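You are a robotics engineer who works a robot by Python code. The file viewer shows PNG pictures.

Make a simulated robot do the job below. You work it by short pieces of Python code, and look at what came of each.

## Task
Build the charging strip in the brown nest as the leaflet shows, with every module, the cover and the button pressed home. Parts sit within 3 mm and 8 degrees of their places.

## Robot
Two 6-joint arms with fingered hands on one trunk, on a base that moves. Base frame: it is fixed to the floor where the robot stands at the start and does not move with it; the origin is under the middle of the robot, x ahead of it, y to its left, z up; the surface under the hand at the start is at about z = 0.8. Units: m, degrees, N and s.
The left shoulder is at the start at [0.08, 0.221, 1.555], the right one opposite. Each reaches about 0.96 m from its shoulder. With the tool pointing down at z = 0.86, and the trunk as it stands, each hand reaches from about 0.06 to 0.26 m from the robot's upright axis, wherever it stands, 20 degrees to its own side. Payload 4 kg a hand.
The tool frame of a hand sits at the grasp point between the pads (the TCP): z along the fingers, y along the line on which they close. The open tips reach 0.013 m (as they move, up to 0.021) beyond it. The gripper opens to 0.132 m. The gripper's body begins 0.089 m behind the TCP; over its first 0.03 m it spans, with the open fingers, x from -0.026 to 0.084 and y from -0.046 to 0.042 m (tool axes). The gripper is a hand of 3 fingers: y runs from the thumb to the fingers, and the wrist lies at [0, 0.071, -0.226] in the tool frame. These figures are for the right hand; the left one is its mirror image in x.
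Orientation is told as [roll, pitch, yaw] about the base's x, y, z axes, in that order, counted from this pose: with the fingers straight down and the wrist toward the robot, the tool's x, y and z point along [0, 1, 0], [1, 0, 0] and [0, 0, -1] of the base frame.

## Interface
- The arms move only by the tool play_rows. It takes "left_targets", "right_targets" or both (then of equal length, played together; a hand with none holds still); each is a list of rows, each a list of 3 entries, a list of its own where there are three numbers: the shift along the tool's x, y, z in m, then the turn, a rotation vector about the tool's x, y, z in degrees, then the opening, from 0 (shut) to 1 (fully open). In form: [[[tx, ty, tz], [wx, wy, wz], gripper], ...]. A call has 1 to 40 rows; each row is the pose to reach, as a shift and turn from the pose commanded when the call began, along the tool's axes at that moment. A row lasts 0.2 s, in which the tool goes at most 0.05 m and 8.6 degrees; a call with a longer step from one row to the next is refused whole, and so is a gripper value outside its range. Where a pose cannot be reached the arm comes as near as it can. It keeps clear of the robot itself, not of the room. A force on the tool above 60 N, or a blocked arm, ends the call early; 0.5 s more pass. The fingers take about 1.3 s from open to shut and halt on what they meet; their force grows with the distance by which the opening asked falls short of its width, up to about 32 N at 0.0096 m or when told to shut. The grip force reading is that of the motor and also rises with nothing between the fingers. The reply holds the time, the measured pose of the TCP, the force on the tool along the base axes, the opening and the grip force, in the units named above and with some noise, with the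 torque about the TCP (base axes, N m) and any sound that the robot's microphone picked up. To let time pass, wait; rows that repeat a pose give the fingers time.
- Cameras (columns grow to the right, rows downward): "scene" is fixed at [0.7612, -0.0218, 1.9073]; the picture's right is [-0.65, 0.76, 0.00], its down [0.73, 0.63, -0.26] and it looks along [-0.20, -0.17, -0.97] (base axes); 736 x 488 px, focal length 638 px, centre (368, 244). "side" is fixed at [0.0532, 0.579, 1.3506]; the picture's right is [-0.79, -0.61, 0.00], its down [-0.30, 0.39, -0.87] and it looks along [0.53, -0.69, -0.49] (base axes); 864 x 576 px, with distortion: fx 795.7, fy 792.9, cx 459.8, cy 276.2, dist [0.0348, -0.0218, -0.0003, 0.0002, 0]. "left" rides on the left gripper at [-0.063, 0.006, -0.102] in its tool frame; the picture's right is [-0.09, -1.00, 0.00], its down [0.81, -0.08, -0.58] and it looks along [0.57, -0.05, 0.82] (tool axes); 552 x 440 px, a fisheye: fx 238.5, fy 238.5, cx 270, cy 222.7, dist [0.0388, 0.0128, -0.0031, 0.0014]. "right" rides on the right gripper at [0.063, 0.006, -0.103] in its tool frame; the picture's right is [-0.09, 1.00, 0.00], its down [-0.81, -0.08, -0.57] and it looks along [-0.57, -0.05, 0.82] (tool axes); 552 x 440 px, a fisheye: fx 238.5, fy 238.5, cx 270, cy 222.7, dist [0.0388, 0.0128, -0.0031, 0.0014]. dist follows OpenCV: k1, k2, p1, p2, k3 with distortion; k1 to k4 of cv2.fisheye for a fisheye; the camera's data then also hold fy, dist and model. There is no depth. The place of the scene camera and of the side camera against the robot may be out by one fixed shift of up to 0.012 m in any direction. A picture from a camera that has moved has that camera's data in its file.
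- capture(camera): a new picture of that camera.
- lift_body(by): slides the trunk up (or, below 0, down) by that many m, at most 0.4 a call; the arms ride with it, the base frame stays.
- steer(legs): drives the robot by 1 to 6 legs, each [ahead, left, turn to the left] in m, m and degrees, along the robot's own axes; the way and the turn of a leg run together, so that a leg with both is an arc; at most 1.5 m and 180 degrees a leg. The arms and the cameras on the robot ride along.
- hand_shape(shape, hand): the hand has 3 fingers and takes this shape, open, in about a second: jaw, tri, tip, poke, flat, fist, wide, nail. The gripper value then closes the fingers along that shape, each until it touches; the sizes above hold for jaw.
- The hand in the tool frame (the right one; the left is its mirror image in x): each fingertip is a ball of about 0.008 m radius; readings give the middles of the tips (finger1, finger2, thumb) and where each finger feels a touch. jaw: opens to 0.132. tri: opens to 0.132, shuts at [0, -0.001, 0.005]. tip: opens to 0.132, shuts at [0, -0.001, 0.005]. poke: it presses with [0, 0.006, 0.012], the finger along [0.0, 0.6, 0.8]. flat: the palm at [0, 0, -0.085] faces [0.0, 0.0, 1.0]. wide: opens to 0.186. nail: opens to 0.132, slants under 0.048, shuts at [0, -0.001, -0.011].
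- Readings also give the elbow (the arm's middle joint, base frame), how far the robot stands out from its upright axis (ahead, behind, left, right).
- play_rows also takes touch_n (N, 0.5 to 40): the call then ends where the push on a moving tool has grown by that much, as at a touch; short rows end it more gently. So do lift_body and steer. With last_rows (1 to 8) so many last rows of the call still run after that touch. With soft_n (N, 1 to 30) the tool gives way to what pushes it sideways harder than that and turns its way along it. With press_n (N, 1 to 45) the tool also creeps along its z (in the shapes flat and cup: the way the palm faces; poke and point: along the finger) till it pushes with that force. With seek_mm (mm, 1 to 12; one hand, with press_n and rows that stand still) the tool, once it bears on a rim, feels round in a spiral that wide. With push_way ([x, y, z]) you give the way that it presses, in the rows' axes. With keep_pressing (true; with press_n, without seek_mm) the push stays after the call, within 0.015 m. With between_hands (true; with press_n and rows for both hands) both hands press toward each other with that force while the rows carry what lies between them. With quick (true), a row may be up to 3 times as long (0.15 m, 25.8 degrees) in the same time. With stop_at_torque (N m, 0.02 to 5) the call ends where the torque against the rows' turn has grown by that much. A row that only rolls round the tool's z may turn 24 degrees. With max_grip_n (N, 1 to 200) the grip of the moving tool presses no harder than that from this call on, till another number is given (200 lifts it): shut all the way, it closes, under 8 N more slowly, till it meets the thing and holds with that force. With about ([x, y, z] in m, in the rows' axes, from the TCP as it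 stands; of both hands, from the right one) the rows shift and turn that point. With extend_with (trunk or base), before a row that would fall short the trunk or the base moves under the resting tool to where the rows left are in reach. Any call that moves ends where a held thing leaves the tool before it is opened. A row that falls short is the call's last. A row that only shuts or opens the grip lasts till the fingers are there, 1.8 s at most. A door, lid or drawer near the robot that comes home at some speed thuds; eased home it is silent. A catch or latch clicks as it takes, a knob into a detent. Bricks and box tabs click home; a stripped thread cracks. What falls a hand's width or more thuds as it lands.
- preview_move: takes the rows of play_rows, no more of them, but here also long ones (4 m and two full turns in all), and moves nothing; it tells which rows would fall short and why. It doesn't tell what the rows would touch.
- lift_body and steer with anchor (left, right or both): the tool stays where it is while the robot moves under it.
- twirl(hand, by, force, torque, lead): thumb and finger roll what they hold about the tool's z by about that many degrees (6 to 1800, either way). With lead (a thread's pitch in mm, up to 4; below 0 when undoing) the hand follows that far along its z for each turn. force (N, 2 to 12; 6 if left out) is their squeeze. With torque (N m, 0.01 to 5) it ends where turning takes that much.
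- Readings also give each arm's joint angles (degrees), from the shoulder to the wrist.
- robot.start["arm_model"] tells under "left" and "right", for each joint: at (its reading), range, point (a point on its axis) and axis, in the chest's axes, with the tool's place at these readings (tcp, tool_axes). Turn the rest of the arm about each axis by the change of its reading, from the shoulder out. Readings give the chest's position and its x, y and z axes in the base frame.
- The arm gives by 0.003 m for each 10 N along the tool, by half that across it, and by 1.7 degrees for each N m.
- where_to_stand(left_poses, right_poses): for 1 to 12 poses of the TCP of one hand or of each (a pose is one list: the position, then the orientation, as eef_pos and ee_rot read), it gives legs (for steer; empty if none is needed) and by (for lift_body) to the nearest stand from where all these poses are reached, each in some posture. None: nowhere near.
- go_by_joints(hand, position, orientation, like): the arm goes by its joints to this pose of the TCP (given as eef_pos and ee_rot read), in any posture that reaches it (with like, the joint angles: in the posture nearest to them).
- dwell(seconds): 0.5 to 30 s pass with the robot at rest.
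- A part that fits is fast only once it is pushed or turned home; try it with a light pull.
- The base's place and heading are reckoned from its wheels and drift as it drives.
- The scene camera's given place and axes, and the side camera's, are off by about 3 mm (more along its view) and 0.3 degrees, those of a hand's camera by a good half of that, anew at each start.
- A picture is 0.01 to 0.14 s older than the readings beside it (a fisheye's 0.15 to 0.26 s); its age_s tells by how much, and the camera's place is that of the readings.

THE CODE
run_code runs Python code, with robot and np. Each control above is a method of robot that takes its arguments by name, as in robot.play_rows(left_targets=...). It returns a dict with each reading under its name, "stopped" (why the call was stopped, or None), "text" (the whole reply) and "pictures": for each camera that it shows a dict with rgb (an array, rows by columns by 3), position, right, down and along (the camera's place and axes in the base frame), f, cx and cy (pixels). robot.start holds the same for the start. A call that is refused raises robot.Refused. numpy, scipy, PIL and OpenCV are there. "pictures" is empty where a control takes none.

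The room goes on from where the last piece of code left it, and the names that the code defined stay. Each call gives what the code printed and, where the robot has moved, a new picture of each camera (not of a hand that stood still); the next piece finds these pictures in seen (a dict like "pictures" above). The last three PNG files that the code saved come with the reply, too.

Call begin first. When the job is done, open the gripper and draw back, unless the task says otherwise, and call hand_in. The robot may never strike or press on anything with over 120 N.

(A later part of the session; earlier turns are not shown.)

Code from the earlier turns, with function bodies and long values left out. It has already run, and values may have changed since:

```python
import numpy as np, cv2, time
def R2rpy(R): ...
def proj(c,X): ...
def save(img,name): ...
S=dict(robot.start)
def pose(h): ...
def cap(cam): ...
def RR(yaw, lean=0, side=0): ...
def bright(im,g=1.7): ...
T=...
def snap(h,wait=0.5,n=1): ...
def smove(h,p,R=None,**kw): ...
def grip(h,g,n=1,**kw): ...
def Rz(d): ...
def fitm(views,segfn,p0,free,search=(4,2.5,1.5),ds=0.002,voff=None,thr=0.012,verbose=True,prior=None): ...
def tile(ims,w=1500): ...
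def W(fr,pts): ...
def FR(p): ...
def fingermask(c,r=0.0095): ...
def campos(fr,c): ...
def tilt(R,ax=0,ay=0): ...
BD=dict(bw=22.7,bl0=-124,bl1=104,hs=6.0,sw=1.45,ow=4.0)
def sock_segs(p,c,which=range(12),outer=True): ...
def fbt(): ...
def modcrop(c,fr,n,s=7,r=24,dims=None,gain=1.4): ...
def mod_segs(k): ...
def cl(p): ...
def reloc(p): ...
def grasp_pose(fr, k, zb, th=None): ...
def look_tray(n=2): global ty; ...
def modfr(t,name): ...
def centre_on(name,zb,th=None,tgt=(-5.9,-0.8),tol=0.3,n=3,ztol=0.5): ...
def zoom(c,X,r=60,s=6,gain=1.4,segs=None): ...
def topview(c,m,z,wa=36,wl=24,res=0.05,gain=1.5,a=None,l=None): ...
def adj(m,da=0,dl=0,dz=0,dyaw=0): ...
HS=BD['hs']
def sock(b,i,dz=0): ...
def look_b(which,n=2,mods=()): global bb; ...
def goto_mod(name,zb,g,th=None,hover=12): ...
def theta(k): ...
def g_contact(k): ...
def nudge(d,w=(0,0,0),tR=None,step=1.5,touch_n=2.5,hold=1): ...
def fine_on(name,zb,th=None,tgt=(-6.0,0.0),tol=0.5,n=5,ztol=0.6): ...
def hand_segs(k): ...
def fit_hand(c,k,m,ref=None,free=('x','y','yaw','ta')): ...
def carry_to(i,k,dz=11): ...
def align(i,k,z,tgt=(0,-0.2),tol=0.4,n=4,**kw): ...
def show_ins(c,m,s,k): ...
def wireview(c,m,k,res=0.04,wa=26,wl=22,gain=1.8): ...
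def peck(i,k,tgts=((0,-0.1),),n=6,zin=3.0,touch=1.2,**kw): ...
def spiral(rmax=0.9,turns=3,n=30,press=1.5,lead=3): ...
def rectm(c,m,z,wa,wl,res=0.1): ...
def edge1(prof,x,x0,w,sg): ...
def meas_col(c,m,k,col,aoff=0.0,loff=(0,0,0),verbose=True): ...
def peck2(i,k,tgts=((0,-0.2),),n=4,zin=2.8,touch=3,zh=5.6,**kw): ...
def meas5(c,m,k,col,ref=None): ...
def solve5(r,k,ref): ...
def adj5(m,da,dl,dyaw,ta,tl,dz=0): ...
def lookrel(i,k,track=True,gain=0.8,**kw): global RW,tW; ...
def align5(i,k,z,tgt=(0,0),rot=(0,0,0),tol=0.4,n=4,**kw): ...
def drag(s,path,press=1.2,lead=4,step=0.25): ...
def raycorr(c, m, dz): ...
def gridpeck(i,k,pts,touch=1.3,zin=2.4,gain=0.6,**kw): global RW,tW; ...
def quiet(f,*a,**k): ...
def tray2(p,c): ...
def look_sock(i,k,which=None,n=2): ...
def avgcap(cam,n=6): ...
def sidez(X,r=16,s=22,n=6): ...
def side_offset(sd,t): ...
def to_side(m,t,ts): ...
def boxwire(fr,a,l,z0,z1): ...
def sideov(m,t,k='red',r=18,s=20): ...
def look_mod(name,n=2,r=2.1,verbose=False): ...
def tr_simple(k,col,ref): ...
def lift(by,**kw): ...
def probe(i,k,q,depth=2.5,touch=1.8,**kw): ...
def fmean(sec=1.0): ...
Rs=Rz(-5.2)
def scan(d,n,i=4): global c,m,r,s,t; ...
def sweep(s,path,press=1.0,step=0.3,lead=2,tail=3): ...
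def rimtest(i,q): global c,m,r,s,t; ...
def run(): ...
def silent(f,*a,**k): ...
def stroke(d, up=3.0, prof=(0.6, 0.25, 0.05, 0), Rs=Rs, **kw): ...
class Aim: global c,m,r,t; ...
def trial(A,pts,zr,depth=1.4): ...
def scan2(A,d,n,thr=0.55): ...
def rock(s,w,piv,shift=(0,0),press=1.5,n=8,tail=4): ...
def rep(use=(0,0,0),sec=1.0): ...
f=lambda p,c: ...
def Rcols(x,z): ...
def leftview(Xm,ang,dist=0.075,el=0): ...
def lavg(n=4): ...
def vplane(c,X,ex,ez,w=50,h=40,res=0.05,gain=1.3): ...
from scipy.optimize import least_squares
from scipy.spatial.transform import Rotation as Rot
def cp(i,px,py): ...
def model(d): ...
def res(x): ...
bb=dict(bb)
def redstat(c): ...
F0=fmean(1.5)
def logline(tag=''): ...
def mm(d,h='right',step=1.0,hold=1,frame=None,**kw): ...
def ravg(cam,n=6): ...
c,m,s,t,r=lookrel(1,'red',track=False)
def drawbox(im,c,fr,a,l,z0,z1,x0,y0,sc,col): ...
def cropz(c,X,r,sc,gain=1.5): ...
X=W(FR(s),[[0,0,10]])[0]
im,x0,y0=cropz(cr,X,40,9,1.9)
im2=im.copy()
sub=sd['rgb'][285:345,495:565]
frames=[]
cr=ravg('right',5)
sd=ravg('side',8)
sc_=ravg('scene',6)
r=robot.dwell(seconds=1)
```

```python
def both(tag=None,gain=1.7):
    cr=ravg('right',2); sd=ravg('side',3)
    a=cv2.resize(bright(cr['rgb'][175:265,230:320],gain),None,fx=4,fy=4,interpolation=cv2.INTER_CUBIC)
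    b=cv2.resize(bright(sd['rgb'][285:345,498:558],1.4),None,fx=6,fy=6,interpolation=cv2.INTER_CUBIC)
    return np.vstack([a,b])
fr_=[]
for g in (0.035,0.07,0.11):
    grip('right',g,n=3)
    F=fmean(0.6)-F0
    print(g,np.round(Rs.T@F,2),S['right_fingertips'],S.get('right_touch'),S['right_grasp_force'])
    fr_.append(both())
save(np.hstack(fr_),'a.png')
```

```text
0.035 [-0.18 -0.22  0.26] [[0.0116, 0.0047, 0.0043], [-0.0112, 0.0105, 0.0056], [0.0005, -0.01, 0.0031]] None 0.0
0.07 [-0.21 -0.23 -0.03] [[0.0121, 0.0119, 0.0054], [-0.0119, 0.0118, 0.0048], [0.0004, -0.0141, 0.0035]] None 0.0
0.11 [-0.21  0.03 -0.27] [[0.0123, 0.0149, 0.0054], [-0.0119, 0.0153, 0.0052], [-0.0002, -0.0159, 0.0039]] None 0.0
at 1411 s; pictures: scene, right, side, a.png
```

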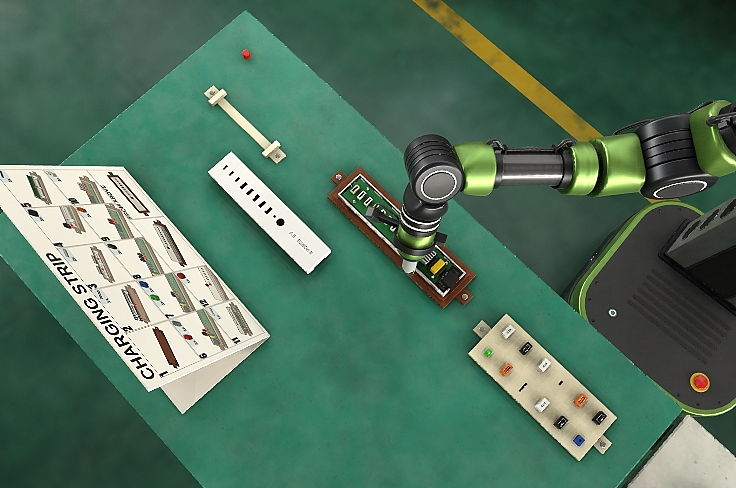

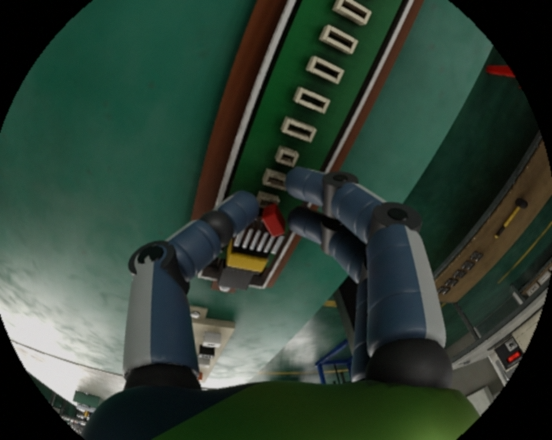

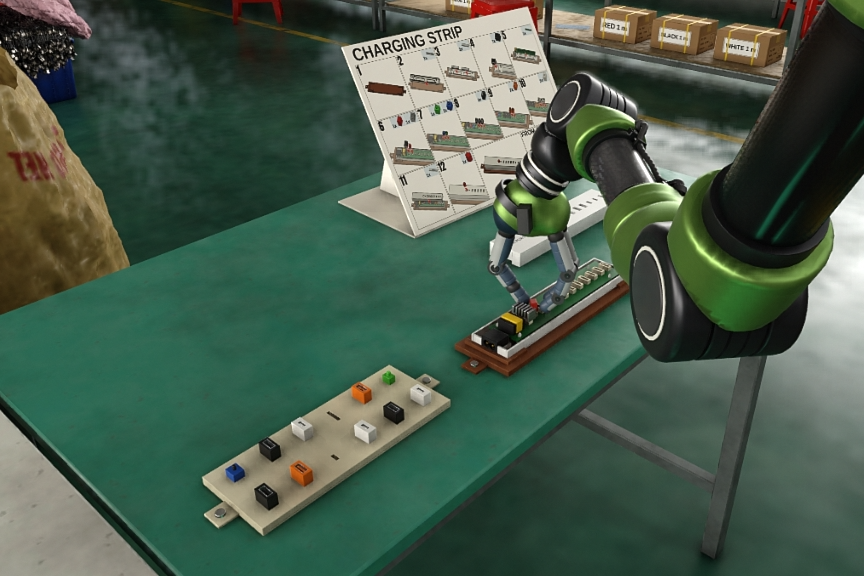

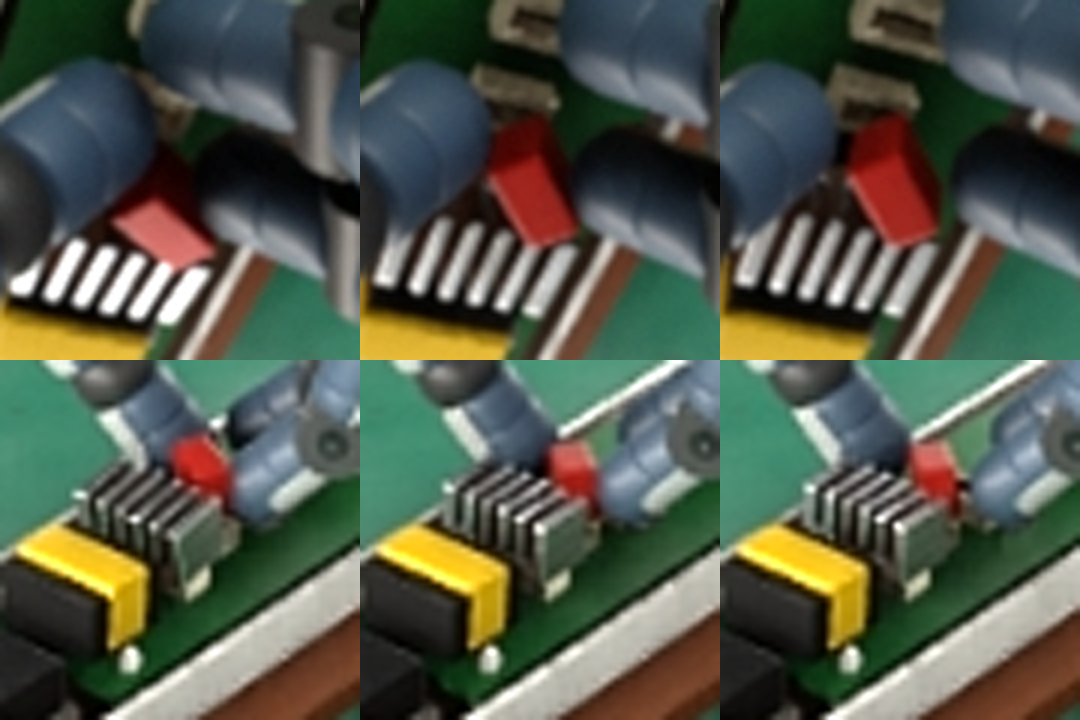

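```python
grip('right',0.16,n=2)
mm([0,0,12],step=2); mm([0,0,14],step=4)
grip('right',0.9,n=3)
p0=pose('right')[0].copy()
s1=sock(bb,1); O1=W(FR(s1),[[0,0,0]])[0]
VV=[]
def viewat(off,R):
    # put the TCP at socket + off (a,l,z mm)
    smove('right',O1+Rs@np.array(off)/1000,R,step=0.012,hold=1)
    c=snap('right',n=3) 
    b=None
    return c
for off,R in (((0,0,35),RR(195)),((0,55,45),RR(185)),((-25,20,45),RR(225)),((0,-15,60),tilt(RR(185),0,0))):
    c=viewat(off,R); VV.append(c); print(np.round(campos(FR(s1),c),1))
ims=[cropz(c,O1+np.array([0,0.005,0.005]),42,8,1.6)[0] for c in VV]
save(np.vstack([np.hstack(ims[:2]),np.hstack(ims[2:])]),'a.png')
```

```text
[ 15.9 -61.3 139.6]
[  8.2  -7.4 149.2]
[ 19.7 -25.  150.3]
[  6.6 -78.2 164.8]
at 1426 s; pictures: scene, right, side, a.png
```

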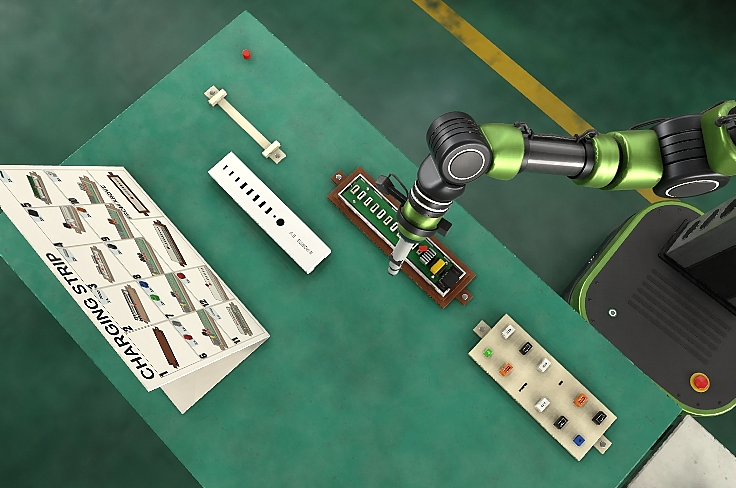

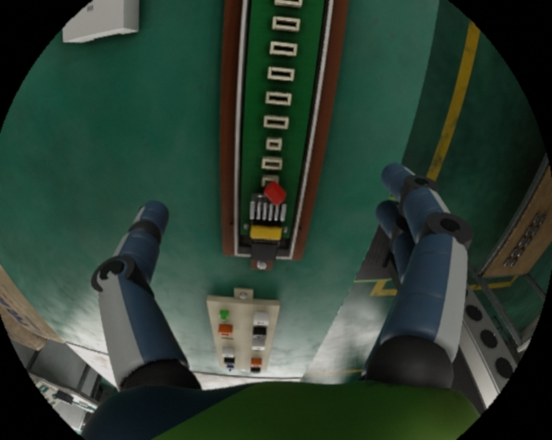

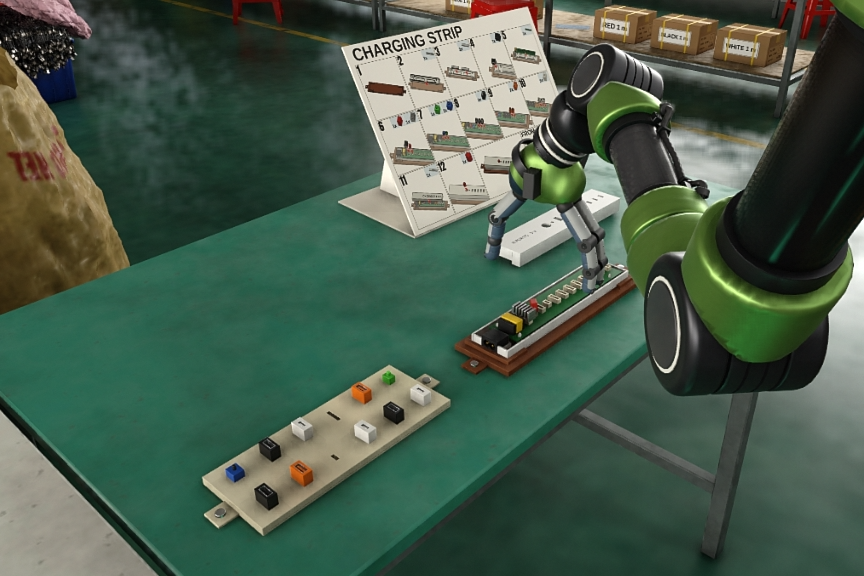

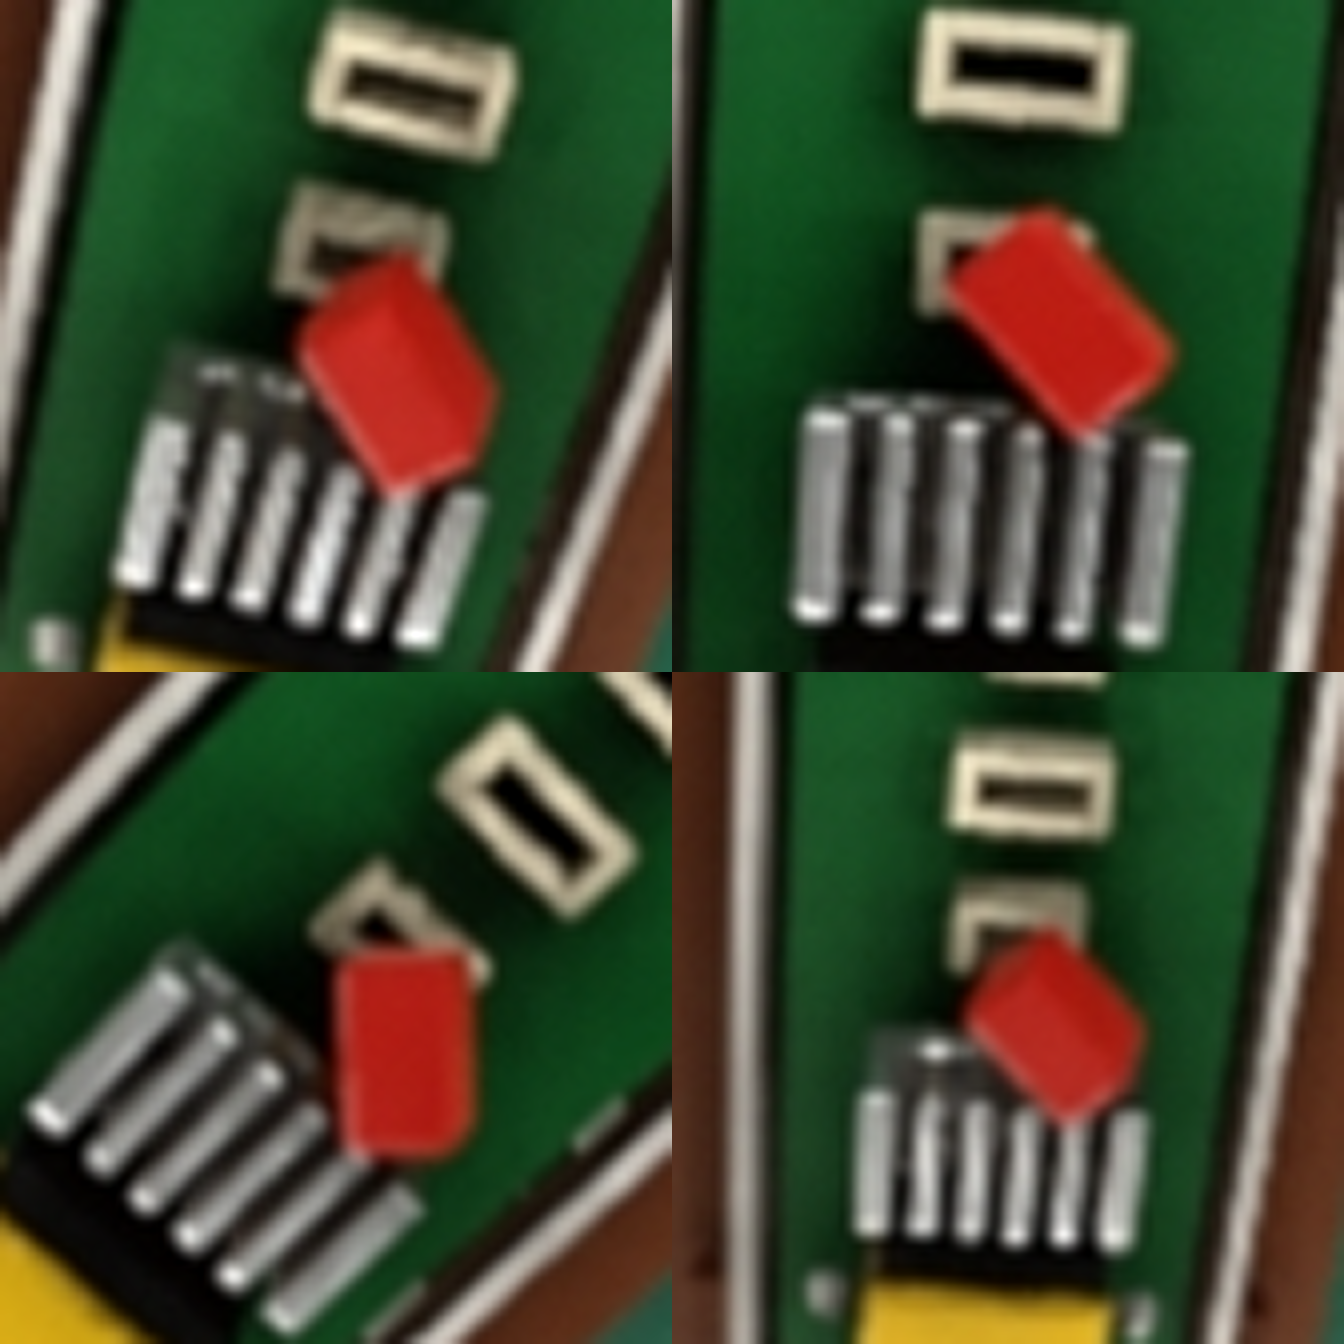

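```python
print(BD,HS)
BF=[]
for c in VV:
    b=fitm([c],lambda p,c:sock_segs(p,c,which=range(2,10)),dict(bb),('x','y','yaw','z'),search=(3,2,1),ds=0.0007,verbose=False)
    BF.append(b); print({k:round(float(b[k]),2) for k in ('x','y','yaw','z','_n','_e')})
def topv(c,fr,z,wa,wl,a0=0,l0=0,res=0.05,gain=1.5):
    nx=int(wa/res); ny=int(wl/res)
    A=a0-(np.arange(nx)-nx/2+.5)*res; L=l0+(np.arange(ny)-ny/2+.5)*res
    P=np.stack(np.broadcast_arrays(A[None,:],L[:,None],np.full((1,1),float(z))),-1).reshape(-1,3)
    uv=proj(c,W(FR(fr),P)).reshape(ny,nx,2).astype(np.float32)
    im=np.ascontiguousarray(bright(cv2.remap(c['rgb'],uv[...,0],uv[...,1],cv2.INTER_CUBIC),gain))
    f=lambda a,l:(int(round((a0-a)/res+nx/2-.5)),int(round((l-l0)/res+ny/2-.5)))
    return im,f
ims=[]
for c,b in zip(VV[:3],BF[:3]):
    s=sock(b,1); im,f=topv(c,s,0,24,50,l0=-14,res=0.05,gain=1.3)
    for i in (1,2,3):
        dl=BD['l%d'%i]-BD['l1']; ha={1:4,2:5,3:3}[i]
        cv2.rectangle(im,f(ha,dl-1.5),f(-ha,dl+1.5),(255,0,255),1); cv2.rectangle(im,f(ha+2.5,dl-4),f(-ha-2.5,dl+4),(0,255,255),1)
    ims.append(im)
save(np.hstack(ims),'a.png')
```

```text
{'bw': 23, 'bl0': -124, 'bl1': 104, 'hs': 5.645053868362871, 'sw': 1.435876367754767, 'ow': 4.04844491377304, 'l0': 64.01631959195575, 'a0': 8.950122906599628, 'l1': 47.05037288697724, 'a1': 3.914645653530758, 'l2': 32.01565911068042, 'a2': 4.959463382568238, 'l3': 16.987102338762675, 'a3': 2.981540888640074, 'l4': 0.9520937981119307, 'a4': 5.939792207593972, 'l5': -15.571210823625517, 'l6': -32.107384788078036, 'l7': -48.63098478822477, 'l8': -65.20335904473983, 'l9': -81.65524688705689, 'l10': -98.18507187701947, 'l11': -114.66081694505765, 'lh': -100.17991930544144} 5.645053868362871
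{'x': 481.91, 'y': -173.36, 'yaw': -5.23, 'z': 822.24, '_n': 362.0, '_e': 0.12}
{'x': 482.57, 'y': -173.1, 'yaw': -5.63, 'z': 821.81, '_n': 153.0, '_e': 0.2}
{'x': 481.74, 'y': -173.57, 'yaw': -5.29, 'z': 822.59, '_n': 404.0, '_e': 0.13}
{'x': 482.42, 'y': -173.42, 'yaw': -5.28, 'z': 821.53, '_n': 475.0, '_e': 0.14}
at 1426 s; pictures: a.png
```

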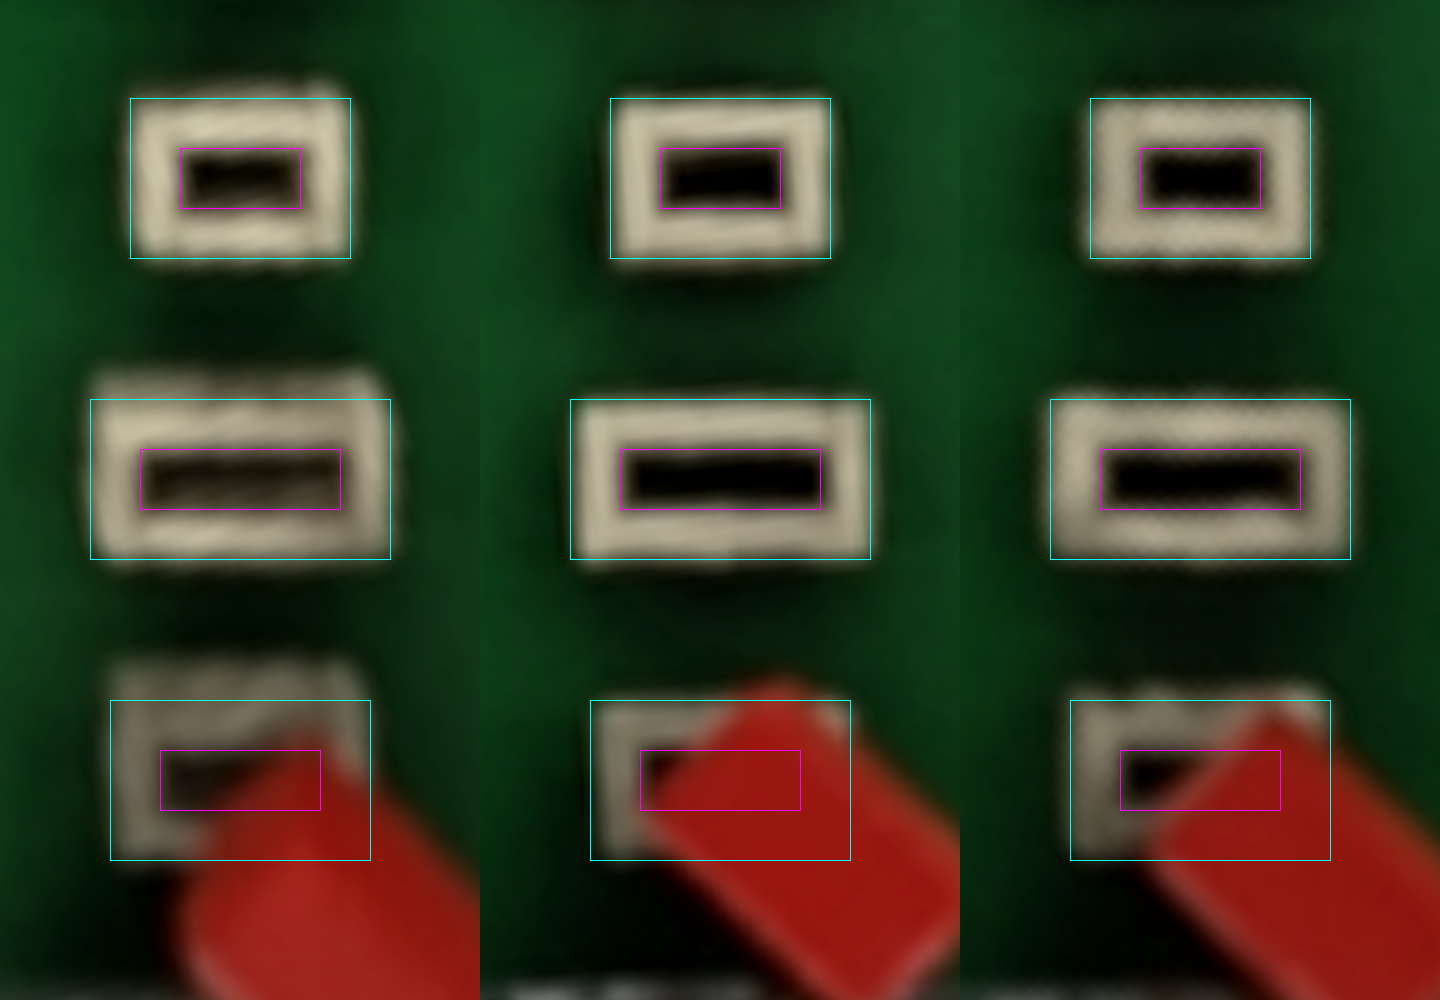

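```python
def boxP(a,l,z0,z1): return np.array([[sa*a,sl*l,z] for z in (z0,z1) for sa,sl in ((1,1),(1,-1),(-1,-1),(-1,1))],float)
def xf(x,P): return P@Rot.from_euler('xyz',x[3:6],degrees=True).as_matrix().T+x[:3]
def contour_pts(c,X,chfn,r=30,up=4):
    u=proj(c,np.array(X)[None])[0]; x0=int(u[0]-r); y0=int(u[1]-r)
    sub=c['rgb'][y0:y0+2*r,x0:x0+2*r].astype(np.float32)
    v=cv2.resize(chfn(sub),None,fx=up,fy=up,interpolation=cv2.INTER_CUBIC)
    thr=0.45*np.percentile(v,97)
    cs,_=cv2.findContours((v>thr).astype(np.uint8),cv2.RETR_EXTERNAL,cv2.CHAIN_APPROX_NONE)
    k=max(cs,key=cv2.contourArea)[::4,0].astype(float)
    return (k+0.5)/up-0.5+[x0,y0]
def hulld(uv,pts):
    h=cv2.convexHull(uv.astype(np.float32),returnPoints=False)[:,0]; V=uv[h]; E=np.roll(V,-1,0)-V
    n=np.stack([E[:,1],-E[:,0]],1); n/=np.linalg.norm(n,axis=1)[:,None]+1e-9
    if ((V.mean(0)-V[0])@n[0])>0: n=-n
    return ((pts[:,None,:]-V[None])*n[None]).sum(-1).max(1)
SS=[sock(b,1) for b in BF]
CP=[contour_pts(c,W(FR(s),[[-3.5,4.5,11]])[0],lambda s_:s_[...,0]-0.5*(s_[...,1]+s_[...,2])) for c,s in zip(VV,SS)]
def rres(x):
    P=xf(x,boxP(6.85,3.85,0,11.5))
    return np.concatenate([hulld(proj(c,W(FR(s),P)),k) for c,s,k in zip(VV,SS,CP)])
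sol=least_squares(rres,[-3.5,4.5,5,0,0,-45],loss='soft_l1',f_scale=0.4); xr=sol.x; print('red',np.round(xr,2),np.std(sol.fun))
print('blade corners',np.round(xf(xr,boxP(4,1.5,-5,-5))[:4],1)); print('top',np.round(xf(xr,boxP(7,4,11.5,11.5))[:4],1))
org=[cropz(c,O1+np.array([0,0.005,0.005]),42,8,1.6)[1:] for c in VV]
def pk(i,px,py): return np.array([(px-672*(i%2)+0.5)/8-0.5+org[i][0],(py-672*(i//2)+0.5)/8-0.5+org[i][1]])
ob=[(0,(1,-1,1),152,416),(0,(-1,-1,1),488,490),(0,(1,1,1),112,584),(0,(-1,1,1),437,650),(0,(1,-1,0),172,345),
(1,(1,-1,1),803,408),(1,(-1,-1,1),1190,440),(1,(1,1,1),790,622),(1,(-1,1,1),1160,648),
(2,(1,-1,1),170,963),(2,(-1,-1,1),427,1210),(2,(1,1,1),23,1110),(2,(-1,1,1),285,1337),(2,(1,-1,0),188,938),
(3,(1,-1,1),858,1092),(3,(-1,-1,1),1148,1110),(3,(1,1,1),855,1238),(3,(-1,1,1),1130,1252),(3,(1,-1,0),872,1028)]
def sres(x):
    return np.concatenate([proj(VV[i],W(FR(SS[i]),xf(x,np.array([[k[0]*x[6],k[1]*x[7],k[2]*x[8]]]))))[0]-pk(i,px,py) for i,k,px,py in ob])
sol=least_squares(sres,[0,17,0,0,0,0,13,7,14]); xs=sol.x; print('sink',np.round(xs,2),np.std(sol.fun), np.round(np.sqrt(np.diag(np.linalg.inv(sol.jac.T@sol.jac)))*0.4,2))
```

```text
red [ -5.03   2.45   6.17  -9.5    6.95 -44.65] 0.29154605540061074
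blade corners [[-2.2  0.6  0.5]
 [-4.2 -1.6  1. ]
 [-9.9  4.   2. ]
 [-7.8  6.1  1.5]]
top [[  4.9   0.8  15.9]
 [ -0.5  -4.9  17.2]
 [-10.4   4.9  18.9]
 [ -4.9  10.6  17.6]]
sink [-0.04 17.67  1.92  1.37  0.33  0.26 13.17  7.67 12.51] 0.39480132873094004 [0.15 0.32 0.78 1.45 0.73 0.35 0.07 0.1  0.82]
at 1426 s; pictures: none, as the robot has not moved
```

```python
def fitb(c,which,p0=None,free=('x','y','yaw','z')):
    global bb
    c['mask']=fingermask(c) if 'mask' not in c else c['mask']
    b=fitm([c],lambda p,c:sock_segs(p,c,which=which),dict(bb if p0 is None else p0),free,search=(3,2,1),ds=0.0007,verbose=False)
    return b
def toS(s,X): return (np.array(X)-W(FR(s),[[0,0,0]])[0])@Rz(s['yaw'])*1000
def tipsrel(i,which=None,n=2):
    c=snap('right',n=n); b=fitb(c,range(i+1,min(12,i+9)) if which is None else which); s=sock(b,i)
    p,R=c['tp'],c['tR']
    T=toS(s,p+np.array(S['right_fingertips'])@R.T)
    return c,s,T,toS(s,p),b
def pinch_pose(Pm,u,gap):
    # tool pose (socket frame, mm) that puts the middle of thumb/finger2 at Pm with finger2->thumb along u
    ut=np.array([12,-gap,-1.4]); ut/=np.linalg.norm(ut); M=np.array([-6,-0.35,4.5])
    u=np.array(u,float); u/=np.linalg.norm(u); uw=Rs@u
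    R0=RR(180); v=R0@ut
    R0=Rz(np.degrees(np.arctan2(uw[1],uw[0])-np.arctan2(v[1],v[0])))@R0; v=R0@ut
    ax=np.cross(v,uw); R=Rot.from_rotvec(ax/np.linalg.norm(ax)*np.arcsin(np.linalg.norm(ax))).as_matrix()@R0
    return np.array(Pm)-Rs.T@R@M,R
P1,P2=xf(xr,np.array([[7,4,9.0],[-7,-4,9.0]])); print(P1,P2)
u=Rz(-1.5)@(P1-P2); Pm=(P1+P2)/2
pt,Rg=pinch_pose(Pm,u,29.7); print(pt,R2rpy(Rg))
grip('right',0.16,n=2)
smove('right',O1+Rs@(pt+[0,0,22])/1000,Rg,step=0.01,hold=1)
for it in range(3):
    c,s,T,pc,b=tipsrel(1); e=pt+[0,0,22]-pc; print(np.round(e,2),b['_n'],round(b['_e'],2))
    if np.abs(e).max()<0.4: break
    mm(e*0.9)
print(np.round(T,1))
im,x0,y0=cropz(c,O1+np.array([0,0.003,0.012]),50,9,1.6)
def drawP(im,c,s,P,x0,y0,sc,col):
    uv=(proj(c,W(FR(s),P))-[x0,y0]+0.5)*sc
    for i,j in ((0,1),(1,2),(2,3),(3,0),(4,5),(5,6),(6,7),(7,4),(0,4),(1,5),(2,6),(3,7)):
        cv2.line(im,tuple(int(v) for v in uv[i]),tuple(int(v) for v in uv[j]),col,1)
drawP(im,c,s,xf(xr,boxP(7,4,0,11.5)),x0,y0,9,(0,255,0)); drawP(im,c,s,xf(xs,boxP(xs[6],xs[7],0,xs[8])),x0,y0,9,(255,255,0))
save(im,'a.png')
```

```text
[ 4.4381  0.7326 13.4795] [-10.8798   4.774   16.484 ]
[-2.0307 -3.5263 18.9216] [  -5.0376  -12.2615 -178.938 ]
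Traceback (most recent call last):
  File "code176", line 27, in <module>
    c,s,T,pc,b=tipsrel(1); e=pt+[0,0,22]-pc; print(np.round(e,2),b['_n'],round(b['_e'],2))
               ~~~~~~~^^^
  File "code176", line 9, in tipsrel
    c=snap('right',n=n); b=fitb(c,range(i+1,min(12,i+9)) if which is None else which); s=sock(b,i)
                           ~~~~^^^^^^^^^^^^^^^^^^^^^^^^^^^^^^^^^^^^^^^^^^^^^^^^^^^^^^
  File "code176", line 5, in fitb
    b=fitm([c],lambda p,c:sock_segs(p,c,which=which),dict(bb if p0 is None else p0),free,search=(3,2,1),ds=0.0007,verbose=False)
TypeError: unhashable type: 'numpy.ndarray'
at 1431 s; pictures: scene, right, side
```

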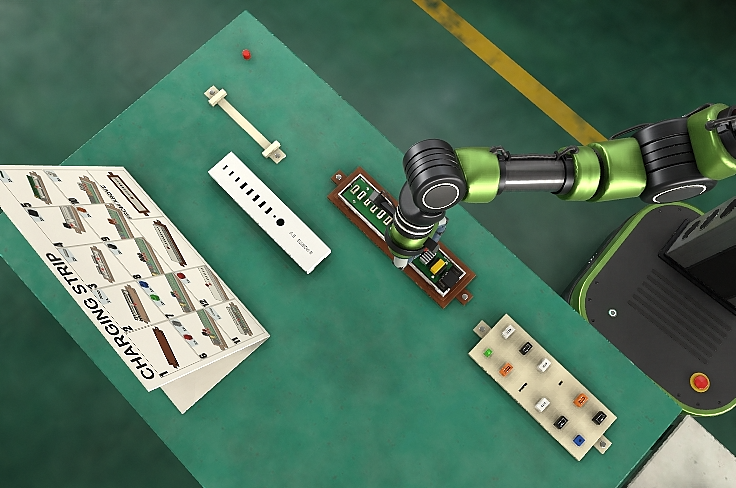

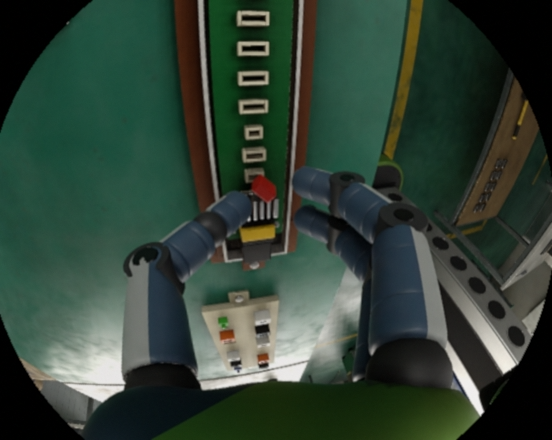

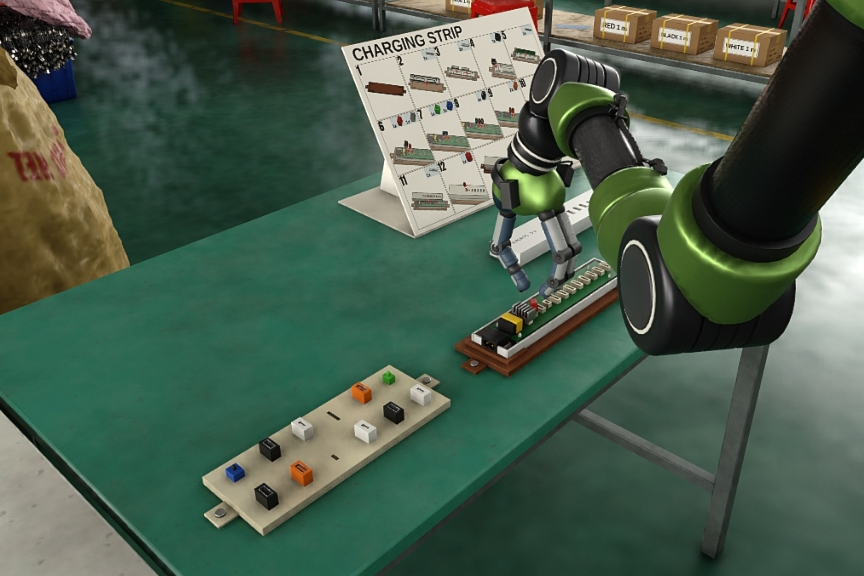

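```python
def fitb(c,which,p0=None,free=('x','y','yaw','z')):
    if 'mask' not in c: fingermask(c)
    return fitm([c],lambda p,c:sock_segs(p,c,which=which),dict(bb if p0 is None else p0),free,search=(3,2,1),ds=0.0007,verbose=False)
for it in range(3):
    c,s,T,pc,b=tipsrel(1); e=pt+[0,0,22]-pc; print(np.round(e,2),b['_n'],round(b['_e'],2),type(c.get('mask')))
    if np.abs(e).max()<0.4: break
    mm(e*0.9)
print(np.round(T,1))
im,x0,y0=cropz(c,O1+np.array([0,0.003,0.012]),50,9,1.6)
def drawP(im,c,s,P,x0,y0,sc,col):
    uv=(proj(c,W(FR(s),P))-[x0,y0]+0.5)*sc
    for i,j in ((0,1),(1,2),(2,3),(3,0),(4,5),(5,6),(6,7),(7,4),(0,4),(1,5),(2,6),(3,7)):
        cv2.line(im,tuple(int(v) for v in uv[i]),tuple(int(v) for v in uv[j]),col,1)
drawP(im,c,s,xf(xr,boxP(7,4,0,11.5)),x0,y0,9,(0,255,0)); drawP(im,c,s,xf(xs,boxP(xs[6],xs[7],0,xs[8])),x0,y0,9,(255,255,0))
save(im,'a.png')
```

```text
[ 0.5  -0.08 -0.11] 340 0.16 <class 'numpy.ndarray'>
[-0.44  0.27 -0.  ] 339 0.14 <class 'numpy.ndarray'>
[-0.04  0.26  0.42] 339 0.14 <class 'numpy.ndarray'>
[[-20.3 -17.9  38.5]
 [-23.4   6.6  40.4]
 [ 16.   -2.1  33.6]]
at 1435 s; pictures: scene, side, a.png
```

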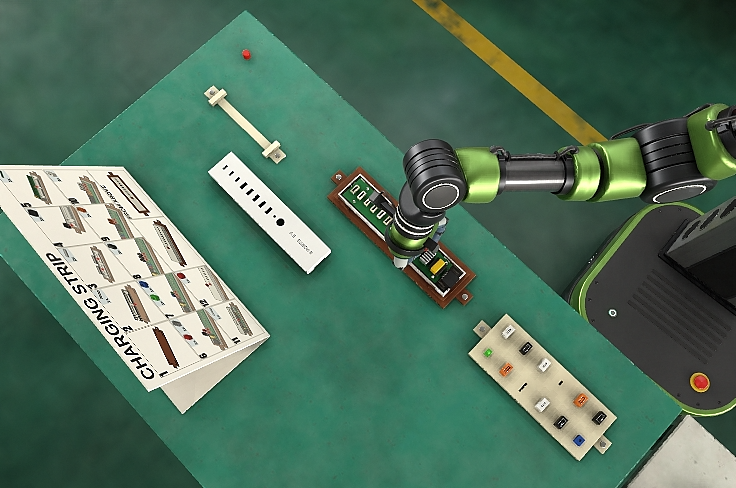

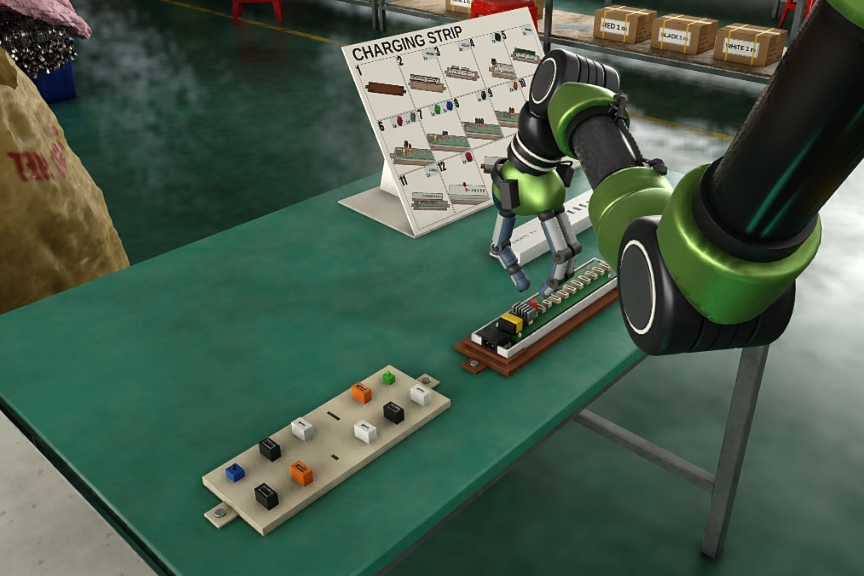

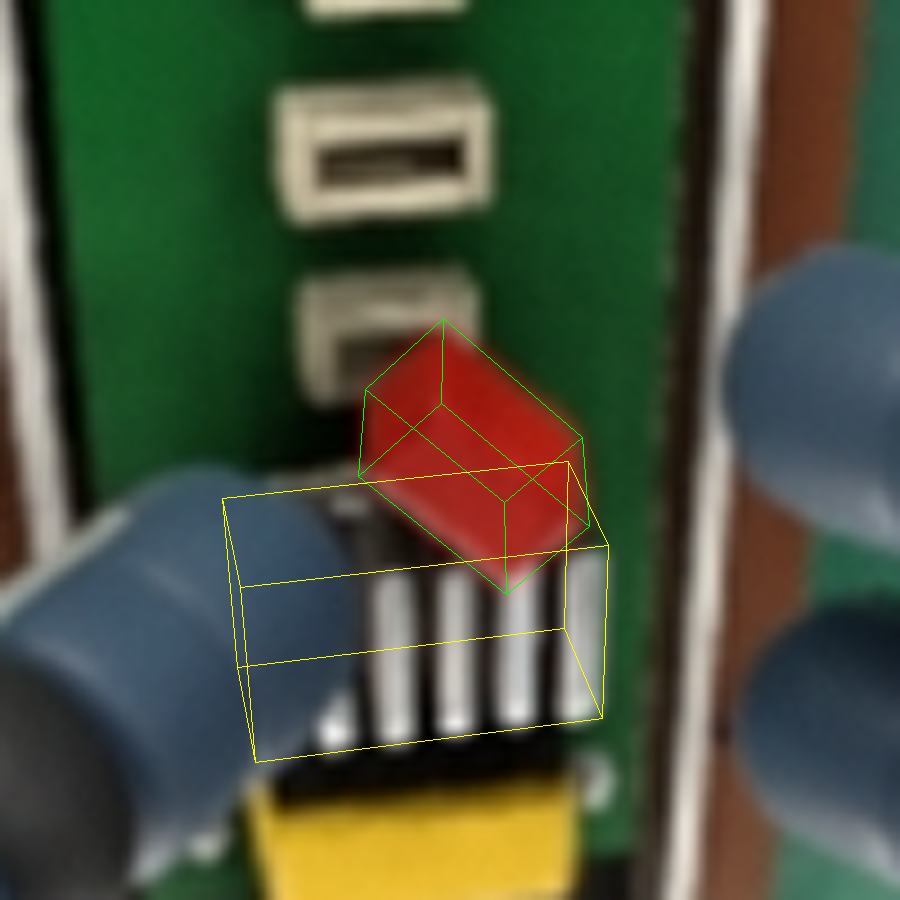

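```python
mm([0,0.2,-12],step=2.5,touch_n=2.5)
c,s,T,pc,b=tipsrel(1); e=pt+[0,0.2,10]-pc; print(np.round(e,2))
mm(np.r_[e[:2]*0.7,-10+e[2]],step=1.5,touch_n=2.5)
for it in range(3):
    c,s,T,pc,b=tipsrel(1); e=pt+[0,0.2,0]-pc; print(np.round(e,2),b['_n'],round(b['_e'],2))
    if np.abs(e).max()<0.5: break
    mm(e*0.6)
print(np.round(T,1),np.round(Rs.T@(fmean(0.6)-F0),2))
fr_=[both()]
for g in (0.11,0.075):
    grip('right',g,n=2,max_grip_n=2.5)
    print(g,S['right_fingertips'],S.get('right_touch'),S['right_grasp_force'],S['right_force'])
    fr_.append(both())
save(np.hstack(fr_),'a.png')
```

```text
[ 0.44 -0.73 -0.46]
[-0.16  0.23  0.2 ] 301 0.18
[[-20.2 -17.7  16.7]
 [-23.2   6.9  18.6]
 [ 16.1  -1.9  11.8]] [-0.34  0.48 -0.06]
0.11 [[0.0122, 0.0162, 0.0053], [-0.0119, 0.0155, 0.0045], [-0.0003, -0.0158, 0.0039]] None 0.1 [0.4, 0.4, 0.1]
0.075 [[0.0122, 0.0125, 0.0043], [-0.0119, 0.015, 0.0051], [0.0002, -0.0142, 0.003]] [None, [-0.0087, 0.0091, 0.0055], [-0.002, -0.0064, 0.0043]] 2.8 [0.1, 0.0, 0.8]
at 1442 s; pictures: scene, right, side, a.png
```

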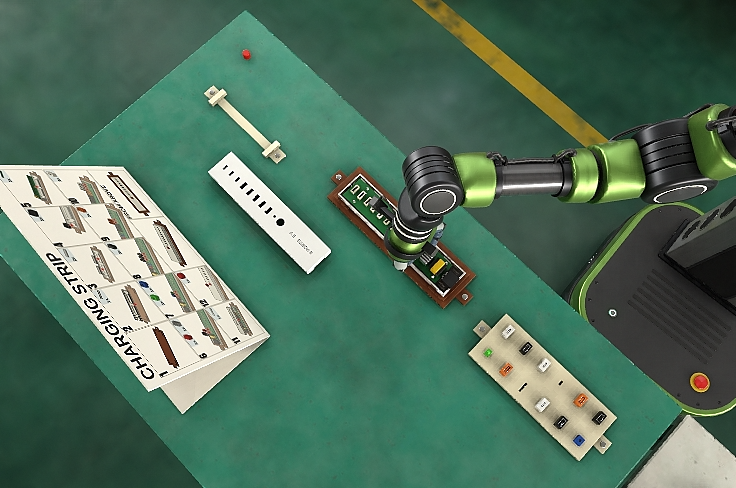

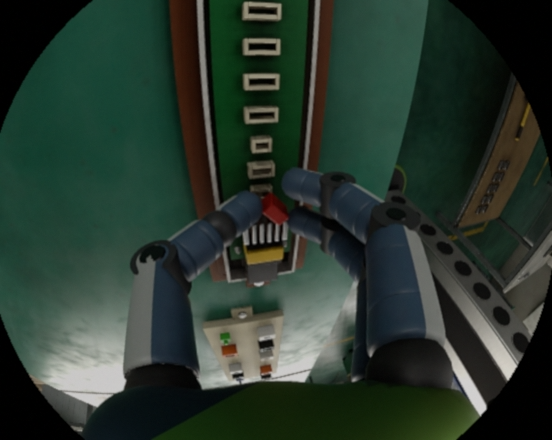

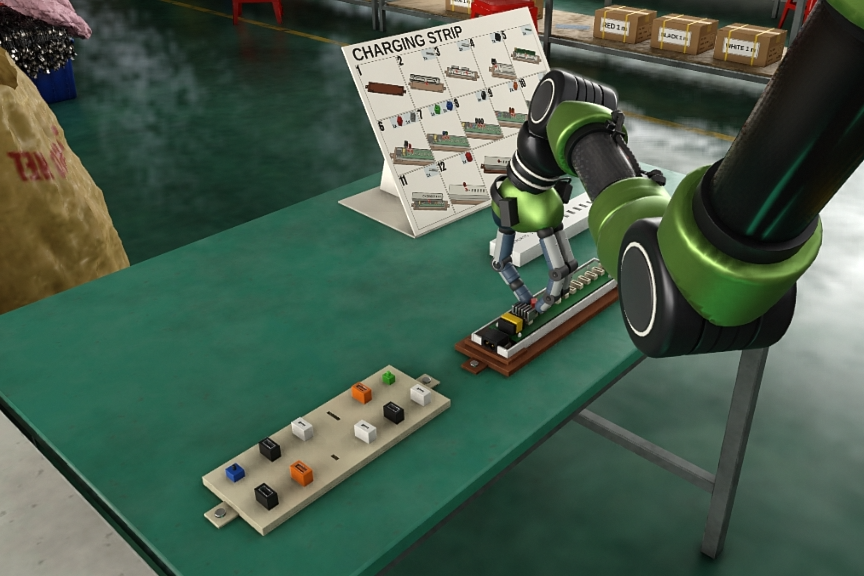

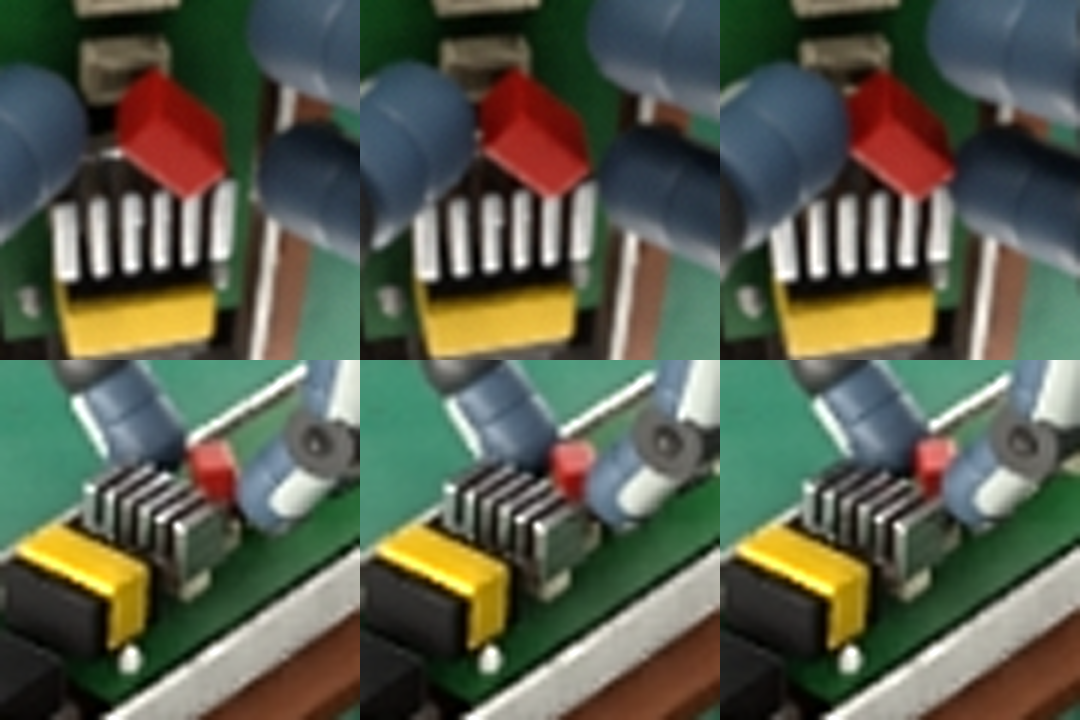

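```python
fr_=[]
for d in ([0,-0.5,2.5],[2,-4,2],[1,-4,0]):
    mm(d,step=1.5)
    print(S['right_fingertips'],S.get('right_touch'),S['right_grasp_force'],S['right_force'])
    fr_.append(both())
save(np.hstack(fr_),'a.png')
```

```text
[[0.0122, 0.0125, 0.0043], [-0.0119, 0.015, 0.0051], [0.0002, -0.0142, 0.003]] [None, [-0.0081, 0.0084, 0.0039], [-0.0024, -0.006, 0.0044]] 2.5 [-0.6, 0.2, 0.5]
[[0.0122, 0.0125, 0.0043], [-0.0116, 0.0142, 0.0056], [0.0001, -0.0136, 0.0035]] [None, [-0.0081, 0.0076, 0.004], [-0.0022, -0.0066, 0.0044]] 2.9 [0.4, 0.2, -0.7]
[[0.0122, 0.0125, 0.0043], [-0.0116, 0.0142, 0.0056], [0.0001, -0.0136, 0.0035]] [None, [-0.0083, 0.0077, 0.004], [-0.0029, -0.0054, 0.0041]] 2.1 [-1.2, -0.1, -0.3]
at 1446 s; pictures: scene, right, side, a.png
```

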